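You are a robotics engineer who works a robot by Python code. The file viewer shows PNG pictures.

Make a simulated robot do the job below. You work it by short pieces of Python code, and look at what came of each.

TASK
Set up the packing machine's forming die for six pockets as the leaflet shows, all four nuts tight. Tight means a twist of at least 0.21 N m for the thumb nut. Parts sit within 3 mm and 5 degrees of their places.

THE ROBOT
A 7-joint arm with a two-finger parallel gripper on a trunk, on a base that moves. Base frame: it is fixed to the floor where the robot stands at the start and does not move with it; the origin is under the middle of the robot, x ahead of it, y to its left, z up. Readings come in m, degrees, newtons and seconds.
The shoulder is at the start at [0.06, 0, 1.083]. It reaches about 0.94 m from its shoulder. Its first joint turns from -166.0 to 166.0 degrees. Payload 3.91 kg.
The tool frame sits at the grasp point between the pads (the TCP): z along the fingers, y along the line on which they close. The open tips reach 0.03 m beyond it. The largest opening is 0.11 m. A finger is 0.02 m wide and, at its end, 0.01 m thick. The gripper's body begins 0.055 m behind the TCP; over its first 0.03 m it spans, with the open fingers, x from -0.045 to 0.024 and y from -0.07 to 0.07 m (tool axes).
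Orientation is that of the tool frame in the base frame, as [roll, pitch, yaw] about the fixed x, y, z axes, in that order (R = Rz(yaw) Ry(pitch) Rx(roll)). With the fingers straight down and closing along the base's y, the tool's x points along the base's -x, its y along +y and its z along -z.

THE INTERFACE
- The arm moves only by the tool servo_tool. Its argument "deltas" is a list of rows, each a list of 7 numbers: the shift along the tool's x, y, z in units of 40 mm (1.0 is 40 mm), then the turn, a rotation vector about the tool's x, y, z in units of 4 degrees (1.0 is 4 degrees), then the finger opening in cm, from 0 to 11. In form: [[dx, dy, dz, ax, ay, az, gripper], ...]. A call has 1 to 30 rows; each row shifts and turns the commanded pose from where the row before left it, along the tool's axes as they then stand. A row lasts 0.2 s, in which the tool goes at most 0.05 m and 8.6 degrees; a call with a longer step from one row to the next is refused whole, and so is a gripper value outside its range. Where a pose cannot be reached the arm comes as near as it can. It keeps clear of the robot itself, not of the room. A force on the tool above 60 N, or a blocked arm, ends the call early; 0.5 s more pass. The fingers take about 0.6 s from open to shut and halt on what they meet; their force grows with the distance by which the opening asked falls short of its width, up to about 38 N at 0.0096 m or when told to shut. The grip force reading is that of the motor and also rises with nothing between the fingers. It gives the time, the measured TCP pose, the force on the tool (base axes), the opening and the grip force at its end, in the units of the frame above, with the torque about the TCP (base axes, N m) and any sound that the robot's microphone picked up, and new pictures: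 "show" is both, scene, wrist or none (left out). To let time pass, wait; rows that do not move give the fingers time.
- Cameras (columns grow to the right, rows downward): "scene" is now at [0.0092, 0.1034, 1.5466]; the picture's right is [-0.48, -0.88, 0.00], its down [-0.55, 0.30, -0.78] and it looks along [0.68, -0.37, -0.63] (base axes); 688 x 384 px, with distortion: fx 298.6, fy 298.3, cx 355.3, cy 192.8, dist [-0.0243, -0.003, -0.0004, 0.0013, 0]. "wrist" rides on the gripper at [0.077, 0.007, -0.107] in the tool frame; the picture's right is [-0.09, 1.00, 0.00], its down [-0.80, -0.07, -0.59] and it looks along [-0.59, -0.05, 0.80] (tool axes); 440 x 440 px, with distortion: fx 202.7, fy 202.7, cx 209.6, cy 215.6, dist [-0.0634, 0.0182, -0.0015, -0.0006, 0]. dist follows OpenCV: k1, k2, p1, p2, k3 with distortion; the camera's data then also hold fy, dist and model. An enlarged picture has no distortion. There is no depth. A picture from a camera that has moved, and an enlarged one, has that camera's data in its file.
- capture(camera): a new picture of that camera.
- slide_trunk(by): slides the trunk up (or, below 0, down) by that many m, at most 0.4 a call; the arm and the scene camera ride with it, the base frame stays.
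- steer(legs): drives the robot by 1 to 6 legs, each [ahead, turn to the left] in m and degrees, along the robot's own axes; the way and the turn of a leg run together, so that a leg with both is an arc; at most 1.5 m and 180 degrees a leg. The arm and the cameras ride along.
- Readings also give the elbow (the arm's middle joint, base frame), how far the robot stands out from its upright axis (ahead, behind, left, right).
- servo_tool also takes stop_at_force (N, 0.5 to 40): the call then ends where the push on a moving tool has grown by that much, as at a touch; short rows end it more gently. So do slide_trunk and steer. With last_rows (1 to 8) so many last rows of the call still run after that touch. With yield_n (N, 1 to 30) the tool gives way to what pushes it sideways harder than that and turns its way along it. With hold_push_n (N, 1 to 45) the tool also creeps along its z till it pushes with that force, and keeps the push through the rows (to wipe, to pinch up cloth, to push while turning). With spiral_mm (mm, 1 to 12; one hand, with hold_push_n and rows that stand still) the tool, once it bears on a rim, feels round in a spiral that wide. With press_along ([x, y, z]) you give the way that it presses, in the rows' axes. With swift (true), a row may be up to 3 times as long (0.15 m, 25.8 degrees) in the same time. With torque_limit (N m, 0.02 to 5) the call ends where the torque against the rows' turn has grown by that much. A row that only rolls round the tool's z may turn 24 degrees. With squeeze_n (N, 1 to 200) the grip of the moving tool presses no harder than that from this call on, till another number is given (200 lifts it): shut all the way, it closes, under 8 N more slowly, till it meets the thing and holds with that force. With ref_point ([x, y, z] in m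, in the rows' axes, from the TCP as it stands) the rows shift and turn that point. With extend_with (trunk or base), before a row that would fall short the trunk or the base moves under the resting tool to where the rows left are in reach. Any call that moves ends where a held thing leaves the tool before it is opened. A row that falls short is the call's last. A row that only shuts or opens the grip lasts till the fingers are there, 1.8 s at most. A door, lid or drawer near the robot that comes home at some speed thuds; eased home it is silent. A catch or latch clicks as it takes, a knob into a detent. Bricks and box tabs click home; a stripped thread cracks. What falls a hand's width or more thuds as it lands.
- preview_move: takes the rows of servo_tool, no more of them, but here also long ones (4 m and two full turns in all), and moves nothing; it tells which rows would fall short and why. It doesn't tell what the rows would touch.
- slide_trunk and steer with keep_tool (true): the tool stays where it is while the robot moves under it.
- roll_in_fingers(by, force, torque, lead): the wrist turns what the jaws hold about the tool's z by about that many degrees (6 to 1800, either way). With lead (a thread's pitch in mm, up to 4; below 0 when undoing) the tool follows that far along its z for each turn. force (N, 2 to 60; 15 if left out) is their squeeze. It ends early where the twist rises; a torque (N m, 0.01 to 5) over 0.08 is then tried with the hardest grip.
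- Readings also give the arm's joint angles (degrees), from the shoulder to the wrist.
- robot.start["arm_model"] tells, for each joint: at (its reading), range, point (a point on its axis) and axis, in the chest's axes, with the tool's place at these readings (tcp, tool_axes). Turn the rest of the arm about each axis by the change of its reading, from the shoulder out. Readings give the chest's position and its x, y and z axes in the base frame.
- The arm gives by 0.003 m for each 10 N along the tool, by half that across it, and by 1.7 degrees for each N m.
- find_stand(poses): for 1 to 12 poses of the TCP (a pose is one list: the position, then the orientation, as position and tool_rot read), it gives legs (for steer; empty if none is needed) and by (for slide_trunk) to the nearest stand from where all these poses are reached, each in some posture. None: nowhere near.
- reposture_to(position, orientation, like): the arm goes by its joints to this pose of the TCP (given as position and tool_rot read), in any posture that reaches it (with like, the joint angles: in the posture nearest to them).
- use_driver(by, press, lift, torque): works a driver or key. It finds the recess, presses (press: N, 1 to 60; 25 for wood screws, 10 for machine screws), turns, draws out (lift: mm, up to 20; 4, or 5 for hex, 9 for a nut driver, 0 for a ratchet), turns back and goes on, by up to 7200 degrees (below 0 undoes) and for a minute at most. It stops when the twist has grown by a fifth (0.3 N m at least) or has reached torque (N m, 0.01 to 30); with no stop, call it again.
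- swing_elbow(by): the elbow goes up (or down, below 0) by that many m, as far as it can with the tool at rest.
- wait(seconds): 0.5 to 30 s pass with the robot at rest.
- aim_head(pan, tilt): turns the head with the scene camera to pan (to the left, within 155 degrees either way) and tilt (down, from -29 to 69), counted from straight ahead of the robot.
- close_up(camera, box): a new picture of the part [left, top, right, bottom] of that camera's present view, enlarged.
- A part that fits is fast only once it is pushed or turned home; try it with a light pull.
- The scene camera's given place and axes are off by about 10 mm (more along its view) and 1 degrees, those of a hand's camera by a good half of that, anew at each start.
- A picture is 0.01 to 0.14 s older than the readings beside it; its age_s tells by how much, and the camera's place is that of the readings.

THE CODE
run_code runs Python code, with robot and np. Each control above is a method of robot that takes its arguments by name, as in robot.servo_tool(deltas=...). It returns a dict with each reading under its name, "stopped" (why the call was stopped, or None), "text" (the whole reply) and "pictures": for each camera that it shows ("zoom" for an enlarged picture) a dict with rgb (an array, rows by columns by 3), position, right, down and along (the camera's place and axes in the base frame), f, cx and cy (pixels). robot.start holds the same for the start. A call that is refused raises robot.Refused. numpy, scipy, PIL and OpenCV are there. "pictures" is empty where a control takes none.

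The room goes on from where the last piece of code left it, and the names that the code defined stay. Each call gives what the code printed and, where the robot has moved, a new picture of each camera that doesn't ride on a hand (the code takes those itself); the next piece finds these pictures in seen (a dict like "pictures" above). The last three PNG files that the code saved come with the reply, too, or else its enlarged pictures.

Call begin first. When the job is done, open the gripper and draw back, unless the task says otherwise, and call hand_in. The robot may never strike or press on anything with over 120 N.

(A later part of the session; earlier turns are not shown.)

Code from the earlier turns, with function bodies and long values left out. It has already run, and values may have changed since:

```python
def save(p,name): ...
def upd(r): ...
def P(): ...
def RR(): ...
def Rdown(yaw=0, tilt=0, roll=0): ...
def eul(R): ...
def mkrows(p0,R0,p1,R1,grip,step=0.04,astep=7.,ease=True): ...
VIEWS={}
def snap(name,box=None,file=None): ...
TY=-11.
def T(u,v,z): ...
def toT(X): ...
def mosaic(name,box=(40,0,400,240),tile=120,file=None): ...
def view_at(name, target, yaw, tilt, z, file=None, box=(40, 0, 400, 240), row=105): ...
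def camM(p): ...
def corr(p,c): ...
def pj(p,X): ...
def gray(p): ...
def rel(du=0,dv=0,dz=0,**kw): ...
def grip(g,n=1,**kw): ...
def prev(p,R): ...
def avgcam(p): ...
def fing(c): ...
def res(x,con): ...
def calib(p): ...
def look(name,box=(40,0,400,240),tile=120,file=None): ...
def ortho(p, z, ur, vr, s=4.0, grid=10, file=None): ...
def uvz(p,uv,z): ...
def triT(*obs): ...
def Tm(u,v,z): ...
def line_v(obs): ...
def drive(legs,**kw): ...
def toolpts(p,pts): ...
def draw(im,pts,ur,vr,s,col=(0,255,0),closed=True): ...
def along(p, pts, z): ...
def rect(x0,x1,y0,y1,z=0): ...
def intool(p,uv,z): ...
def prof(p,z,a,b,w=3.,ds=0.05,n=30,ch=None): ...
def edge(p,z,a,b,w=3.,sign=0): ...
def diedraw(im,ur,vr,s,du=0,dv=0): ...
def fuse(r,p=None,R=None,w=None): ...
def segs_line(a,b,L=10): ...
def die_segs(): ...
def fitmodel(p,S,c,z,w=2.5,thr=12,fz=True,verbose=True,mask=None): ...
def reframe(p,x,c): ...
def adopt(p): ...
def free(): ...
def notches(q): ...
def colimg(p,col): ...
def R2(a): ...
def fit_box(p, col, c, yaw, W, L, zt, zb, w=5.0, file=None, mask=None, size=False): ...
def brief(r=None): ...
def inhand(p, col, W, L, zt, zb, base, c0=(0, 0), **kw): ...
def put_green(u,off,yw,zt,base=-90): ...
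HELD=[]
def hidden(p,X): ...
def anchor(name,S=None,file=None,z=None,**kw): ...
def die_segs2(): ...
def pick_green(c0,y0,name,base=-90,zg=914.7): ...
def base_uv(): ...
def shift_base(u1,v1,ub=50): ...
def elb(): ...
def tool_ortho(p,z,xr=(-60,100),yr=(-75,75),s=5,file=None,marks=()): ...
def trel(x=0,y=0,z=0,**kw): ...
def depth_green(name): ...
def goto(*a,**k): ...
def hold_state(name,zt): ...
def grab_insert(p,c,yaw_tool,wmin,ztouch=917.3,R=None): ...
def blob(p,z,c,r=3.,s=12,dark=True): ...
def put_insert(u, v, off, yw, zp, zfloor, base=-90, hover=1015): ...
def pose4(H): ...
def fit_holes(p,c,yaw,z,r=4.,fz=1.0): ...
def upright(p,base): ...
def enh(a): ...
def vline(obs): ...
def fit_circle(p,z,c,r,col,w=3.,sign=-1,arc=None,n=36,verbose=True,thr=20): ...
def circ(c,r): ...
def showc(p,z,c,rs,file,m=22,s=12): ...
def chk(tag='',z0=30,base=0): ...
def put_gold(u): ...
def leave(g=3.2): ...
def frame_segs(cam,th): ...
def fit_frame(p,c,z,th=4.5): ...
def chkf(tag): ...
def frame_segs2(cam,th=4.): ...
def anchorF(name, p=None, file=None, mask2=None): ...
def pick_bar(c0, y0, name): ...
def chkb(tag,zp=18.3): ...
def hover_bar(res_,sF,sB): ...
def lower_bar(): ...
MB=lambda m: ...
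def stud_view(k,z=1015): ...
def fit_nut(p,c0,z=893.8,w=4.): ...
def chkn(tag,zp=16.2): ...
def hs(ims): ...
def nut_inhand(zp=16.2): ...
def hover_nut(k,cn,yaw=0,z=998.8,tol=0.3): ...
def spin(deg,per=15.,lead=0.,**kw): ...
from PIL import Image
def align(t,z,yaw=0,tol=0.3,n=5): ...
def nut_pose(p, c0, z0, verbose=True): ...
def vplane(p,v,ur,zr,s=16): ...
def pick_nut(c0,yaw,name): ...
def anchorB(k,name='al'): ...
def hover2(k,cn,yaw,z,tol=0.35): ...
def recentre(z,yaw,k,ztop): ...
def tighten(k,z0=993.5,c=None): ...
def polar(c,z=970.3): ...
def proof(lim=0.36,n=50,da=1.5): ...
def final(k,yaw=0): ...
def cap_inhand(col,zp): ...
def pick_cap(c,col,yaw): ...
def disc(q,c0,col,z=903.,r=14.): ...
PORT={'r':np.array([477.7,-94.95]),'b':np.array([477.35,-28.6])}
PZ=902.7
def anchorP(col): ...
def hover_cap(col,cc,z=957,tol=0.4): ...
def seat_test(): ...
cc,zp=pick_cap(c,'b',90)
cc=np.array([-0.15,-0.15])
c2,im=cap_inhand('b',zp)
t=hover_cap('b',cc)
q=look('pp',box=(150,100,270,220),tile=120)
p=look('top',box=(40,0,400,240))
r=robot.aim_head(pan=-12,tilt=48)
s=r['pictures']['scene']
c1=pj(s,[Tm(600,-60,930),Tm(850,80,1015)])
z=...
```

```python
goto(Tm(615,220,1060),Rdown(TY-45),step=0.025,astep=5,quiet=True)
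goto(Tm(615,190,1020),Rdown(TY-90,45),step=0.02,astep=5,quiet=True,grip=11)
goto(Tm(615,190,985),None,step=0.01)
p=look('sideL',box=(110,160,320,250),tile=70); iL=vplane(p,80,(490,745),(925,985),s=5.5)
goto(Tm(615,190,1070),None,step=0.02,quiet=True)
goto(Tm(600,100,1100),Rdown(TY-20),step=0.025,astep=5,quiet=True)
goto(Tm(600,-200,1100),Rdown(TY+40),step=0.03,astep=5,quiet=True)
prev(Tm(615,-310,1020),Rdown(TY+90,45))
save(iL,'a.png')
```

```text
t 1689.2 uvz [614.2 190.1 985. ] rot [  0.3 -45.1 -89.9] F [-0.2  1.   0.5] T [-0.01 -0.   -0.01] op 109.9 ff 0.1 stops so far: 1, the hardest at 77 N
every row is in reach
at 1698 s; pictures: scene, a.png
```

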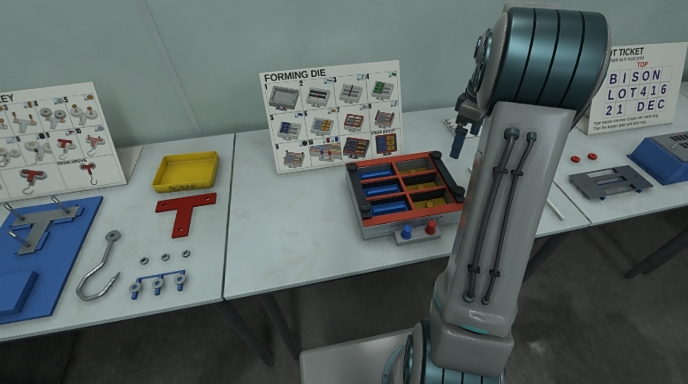

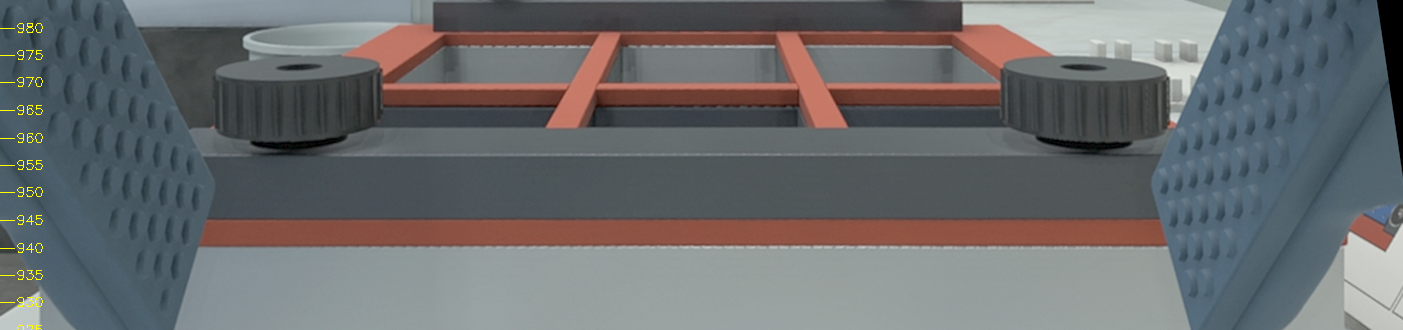

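```python
goto(Tm(615,-310,1050),Rdown(TY+90,45),step=0.02,astep=5,quiet=True)
goto(Tm(615,-310,985),None,step=0.01)
p=look('sideR',box=(110,160,320,250),tile=70); iR=vplane(p,-200,(490,745),(925,985),s=5.5)
save(iR,'a.png')
goto(Tm(615,-310,1080),None,step=0.02,quiet=True)
goto(Tm(480,-400,1200),Rdown(TY+20),step=0.025,astep=5,grip=8)
s=robot.capture(camera='scene')['pictures']['scene']; c1=pj(s,[Tm(600,-60,930),Tm(850,80,1015)]); print(c1)
z=robot.close_up(camera='scene',box=[int(c1[0][0]-90),int(c1[0][1]-55),int(c1[0][0]+90),int(c1[0][1]+62)])['pictures']['zoom']
Image.fromarray(z['rgb']).resize((z['rgb'].shape[1]*2,z['rgb'].shape[0]*2),Image.BICUBIC).save('b.png')
z=robot.close_up(camera='scene',box=[255,55,410,180])['pictures']['zoom']
Image.fromarray(z['rgb']).resize((z['rgb'].shape[1]*2,z['rgb'].shape[0]*2),Image.BICUBIC).save('c.png')
```

```text
t 1703.2 uvz [ 614.9 -309.4  986.9] rot [  0.4 -45.   89.8] F [-1.2  0.6 -0.4] T [-0.03 -0.02  0.04] op 109.9 ff 0.0 stops so far: 1, the hardest at 77 N
t 1709.0 uvz [ 480.5 -401.1 1201.2] rot [ 0.1  0.1 19.9] F [-0.2 -0.   0.1] T [-0.01 -0.    0.01] op 80.0 ff 0.0 stops so far: 1, the hardest at 77 N
[[400.1882 190.5508]
 [331.9946 118.5163]]
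at 1709 s; pictures: scene, a.png, b.png, c.png
```

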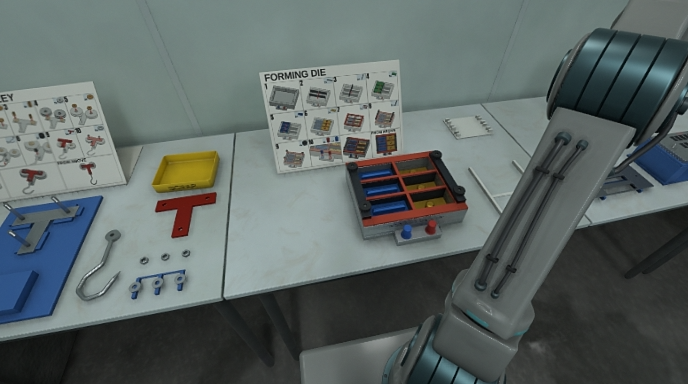

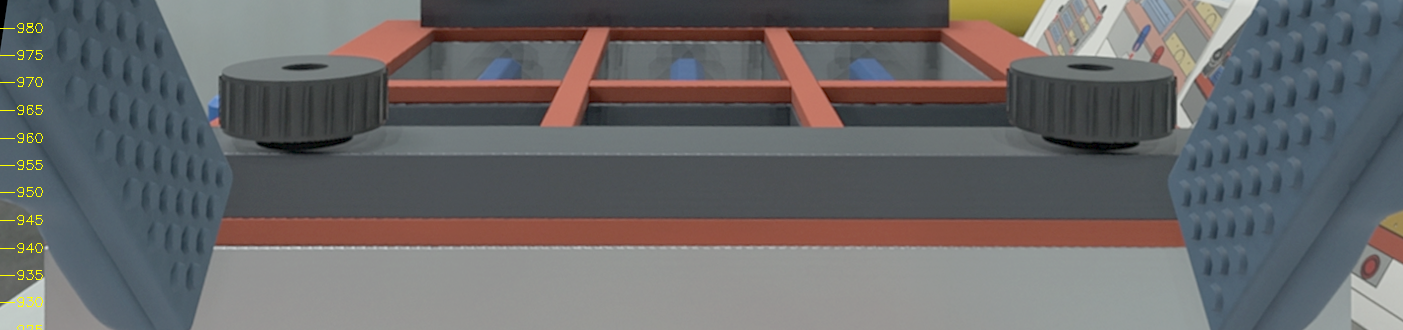

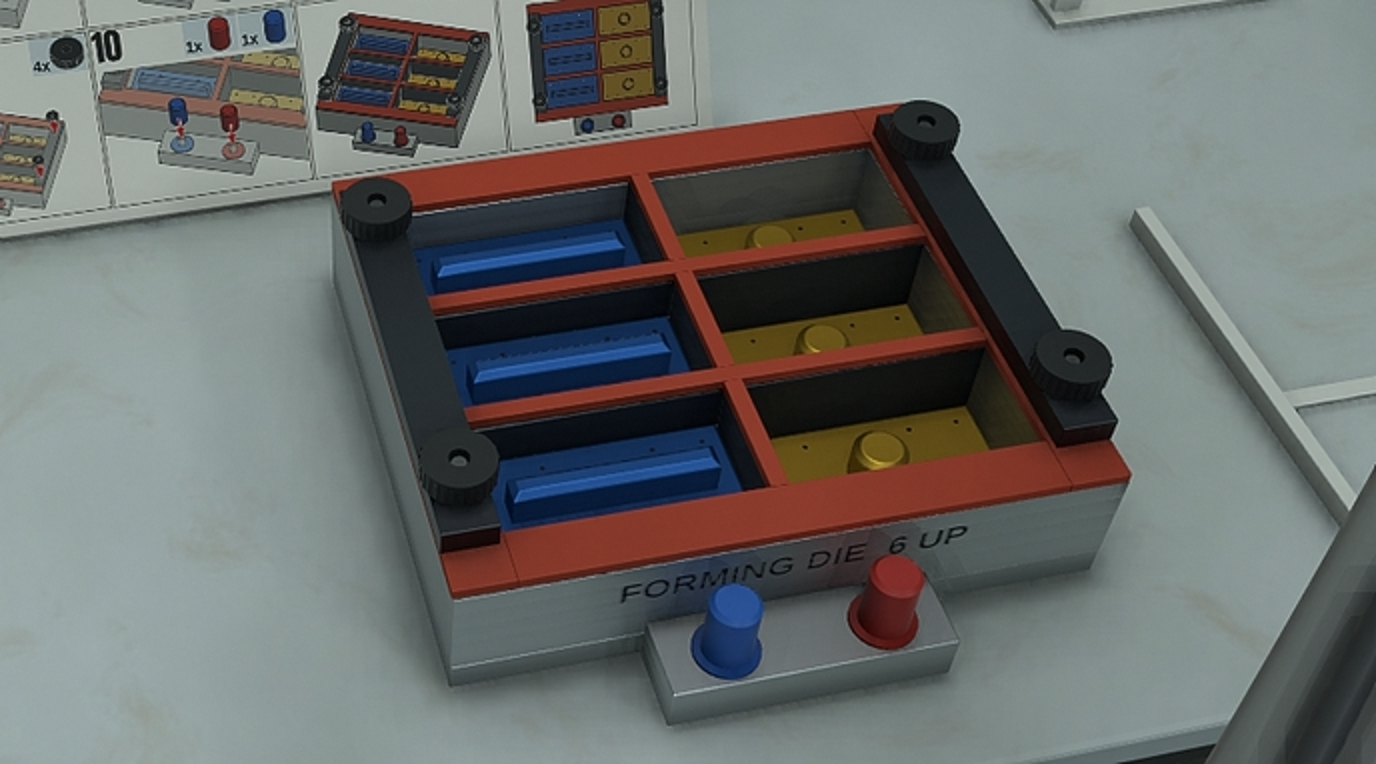

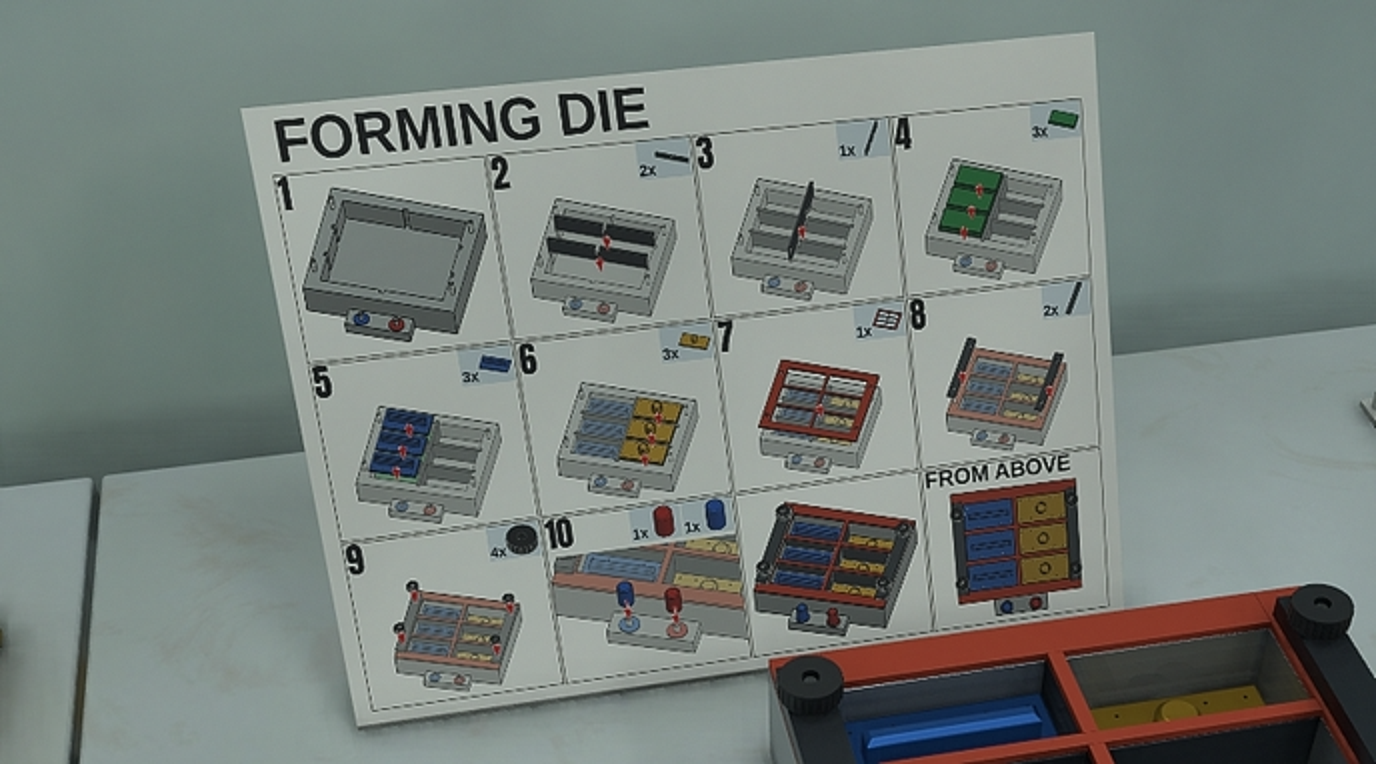

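```python
goto(Tm(400,380,1250),Rdown(TY+30),step=0.03,astep=5) if False else None
goto(Tm(500,-50,1250),Rdown(TY+20),step=0.03,quiet=True)
goto(Tm(380,420,1250),Rdown(TY+45),step=0.03)
r=robot.aim_head(pan=-40,tilt=42); upd(r)
a=robot.start['pictures']['scene']['rgb']; b=r['pictures']['scene']['rgb']
Image.fromarray(np.vstack([a,b])).resize((1032,1152),Image.BICUBIC).save('a.png'); print(r['text'])
```

```text
t 1716.0 uvz [ 381.   420.6 1247.6] rot [-0.1 -0.1 45. ] F [ 0.1  0.2 -0.7] T [-0.    0.01 -0.01] op 80.0 ff 0.0 stops so far: 1, the hardest at 77 N
t: 1717.3
position: [0.4541, 0.3401, 1.2479]
tool_rot: [180.0, 0.2, -146.0]
contact_force: [0.6, -0.7, -0.7]
torque: [-0.01, -0.04, -0.01]
opening: 0.08
finger_force: 0.0
joint angles: [-21.3, 10.6, 43.4, 87.5, -7.4, 84.6, 19.4]
elbow: [0.237, 0.0583, 1.4456]
trunk travel left (down, up): [-0.526, 0.084]
robot x, y, heading: [0.0909, 0.0303, -11.7]
stands out: [0.351, 0.258, 0.433, 0.258]
chest position: [0.0886, 0.0303, 1.0803]
chest axes: [[0.9792, -0.203, 0.0], [0.203, 0.9792, -0.0002], [0.0001, 0.0002, 1.0]]
head pan, tilt: [-40.0, 42.1]
stops so far: 1, the hardest at 77 N
at 1717 s; pictures: scene, a.png
```

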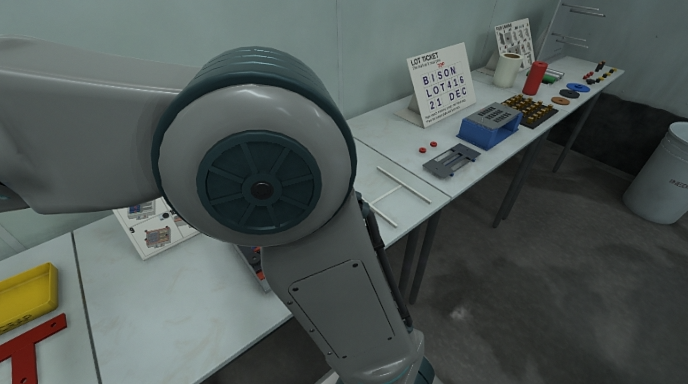

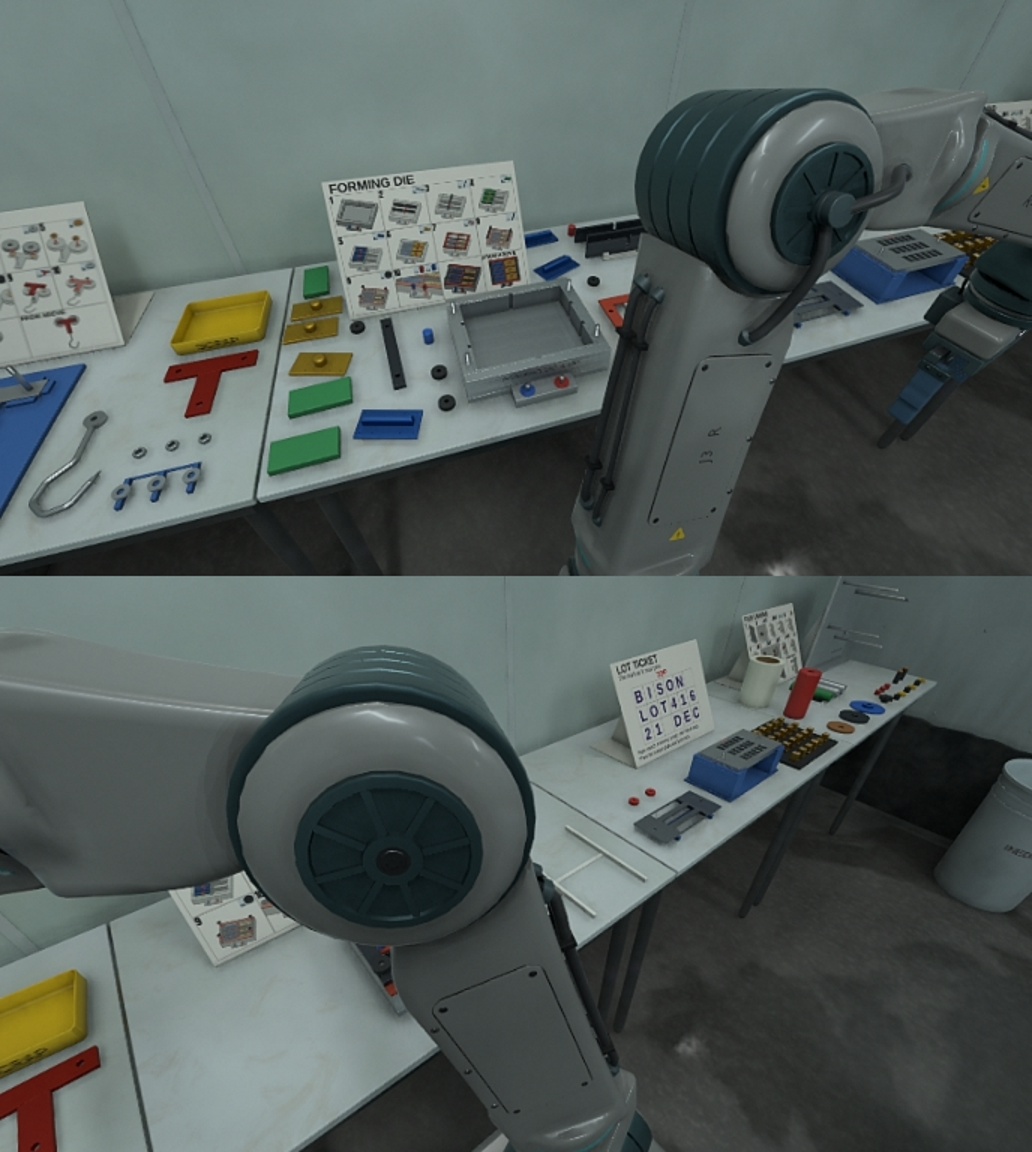

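Request:
hand_in()

```text
Handed in.
```

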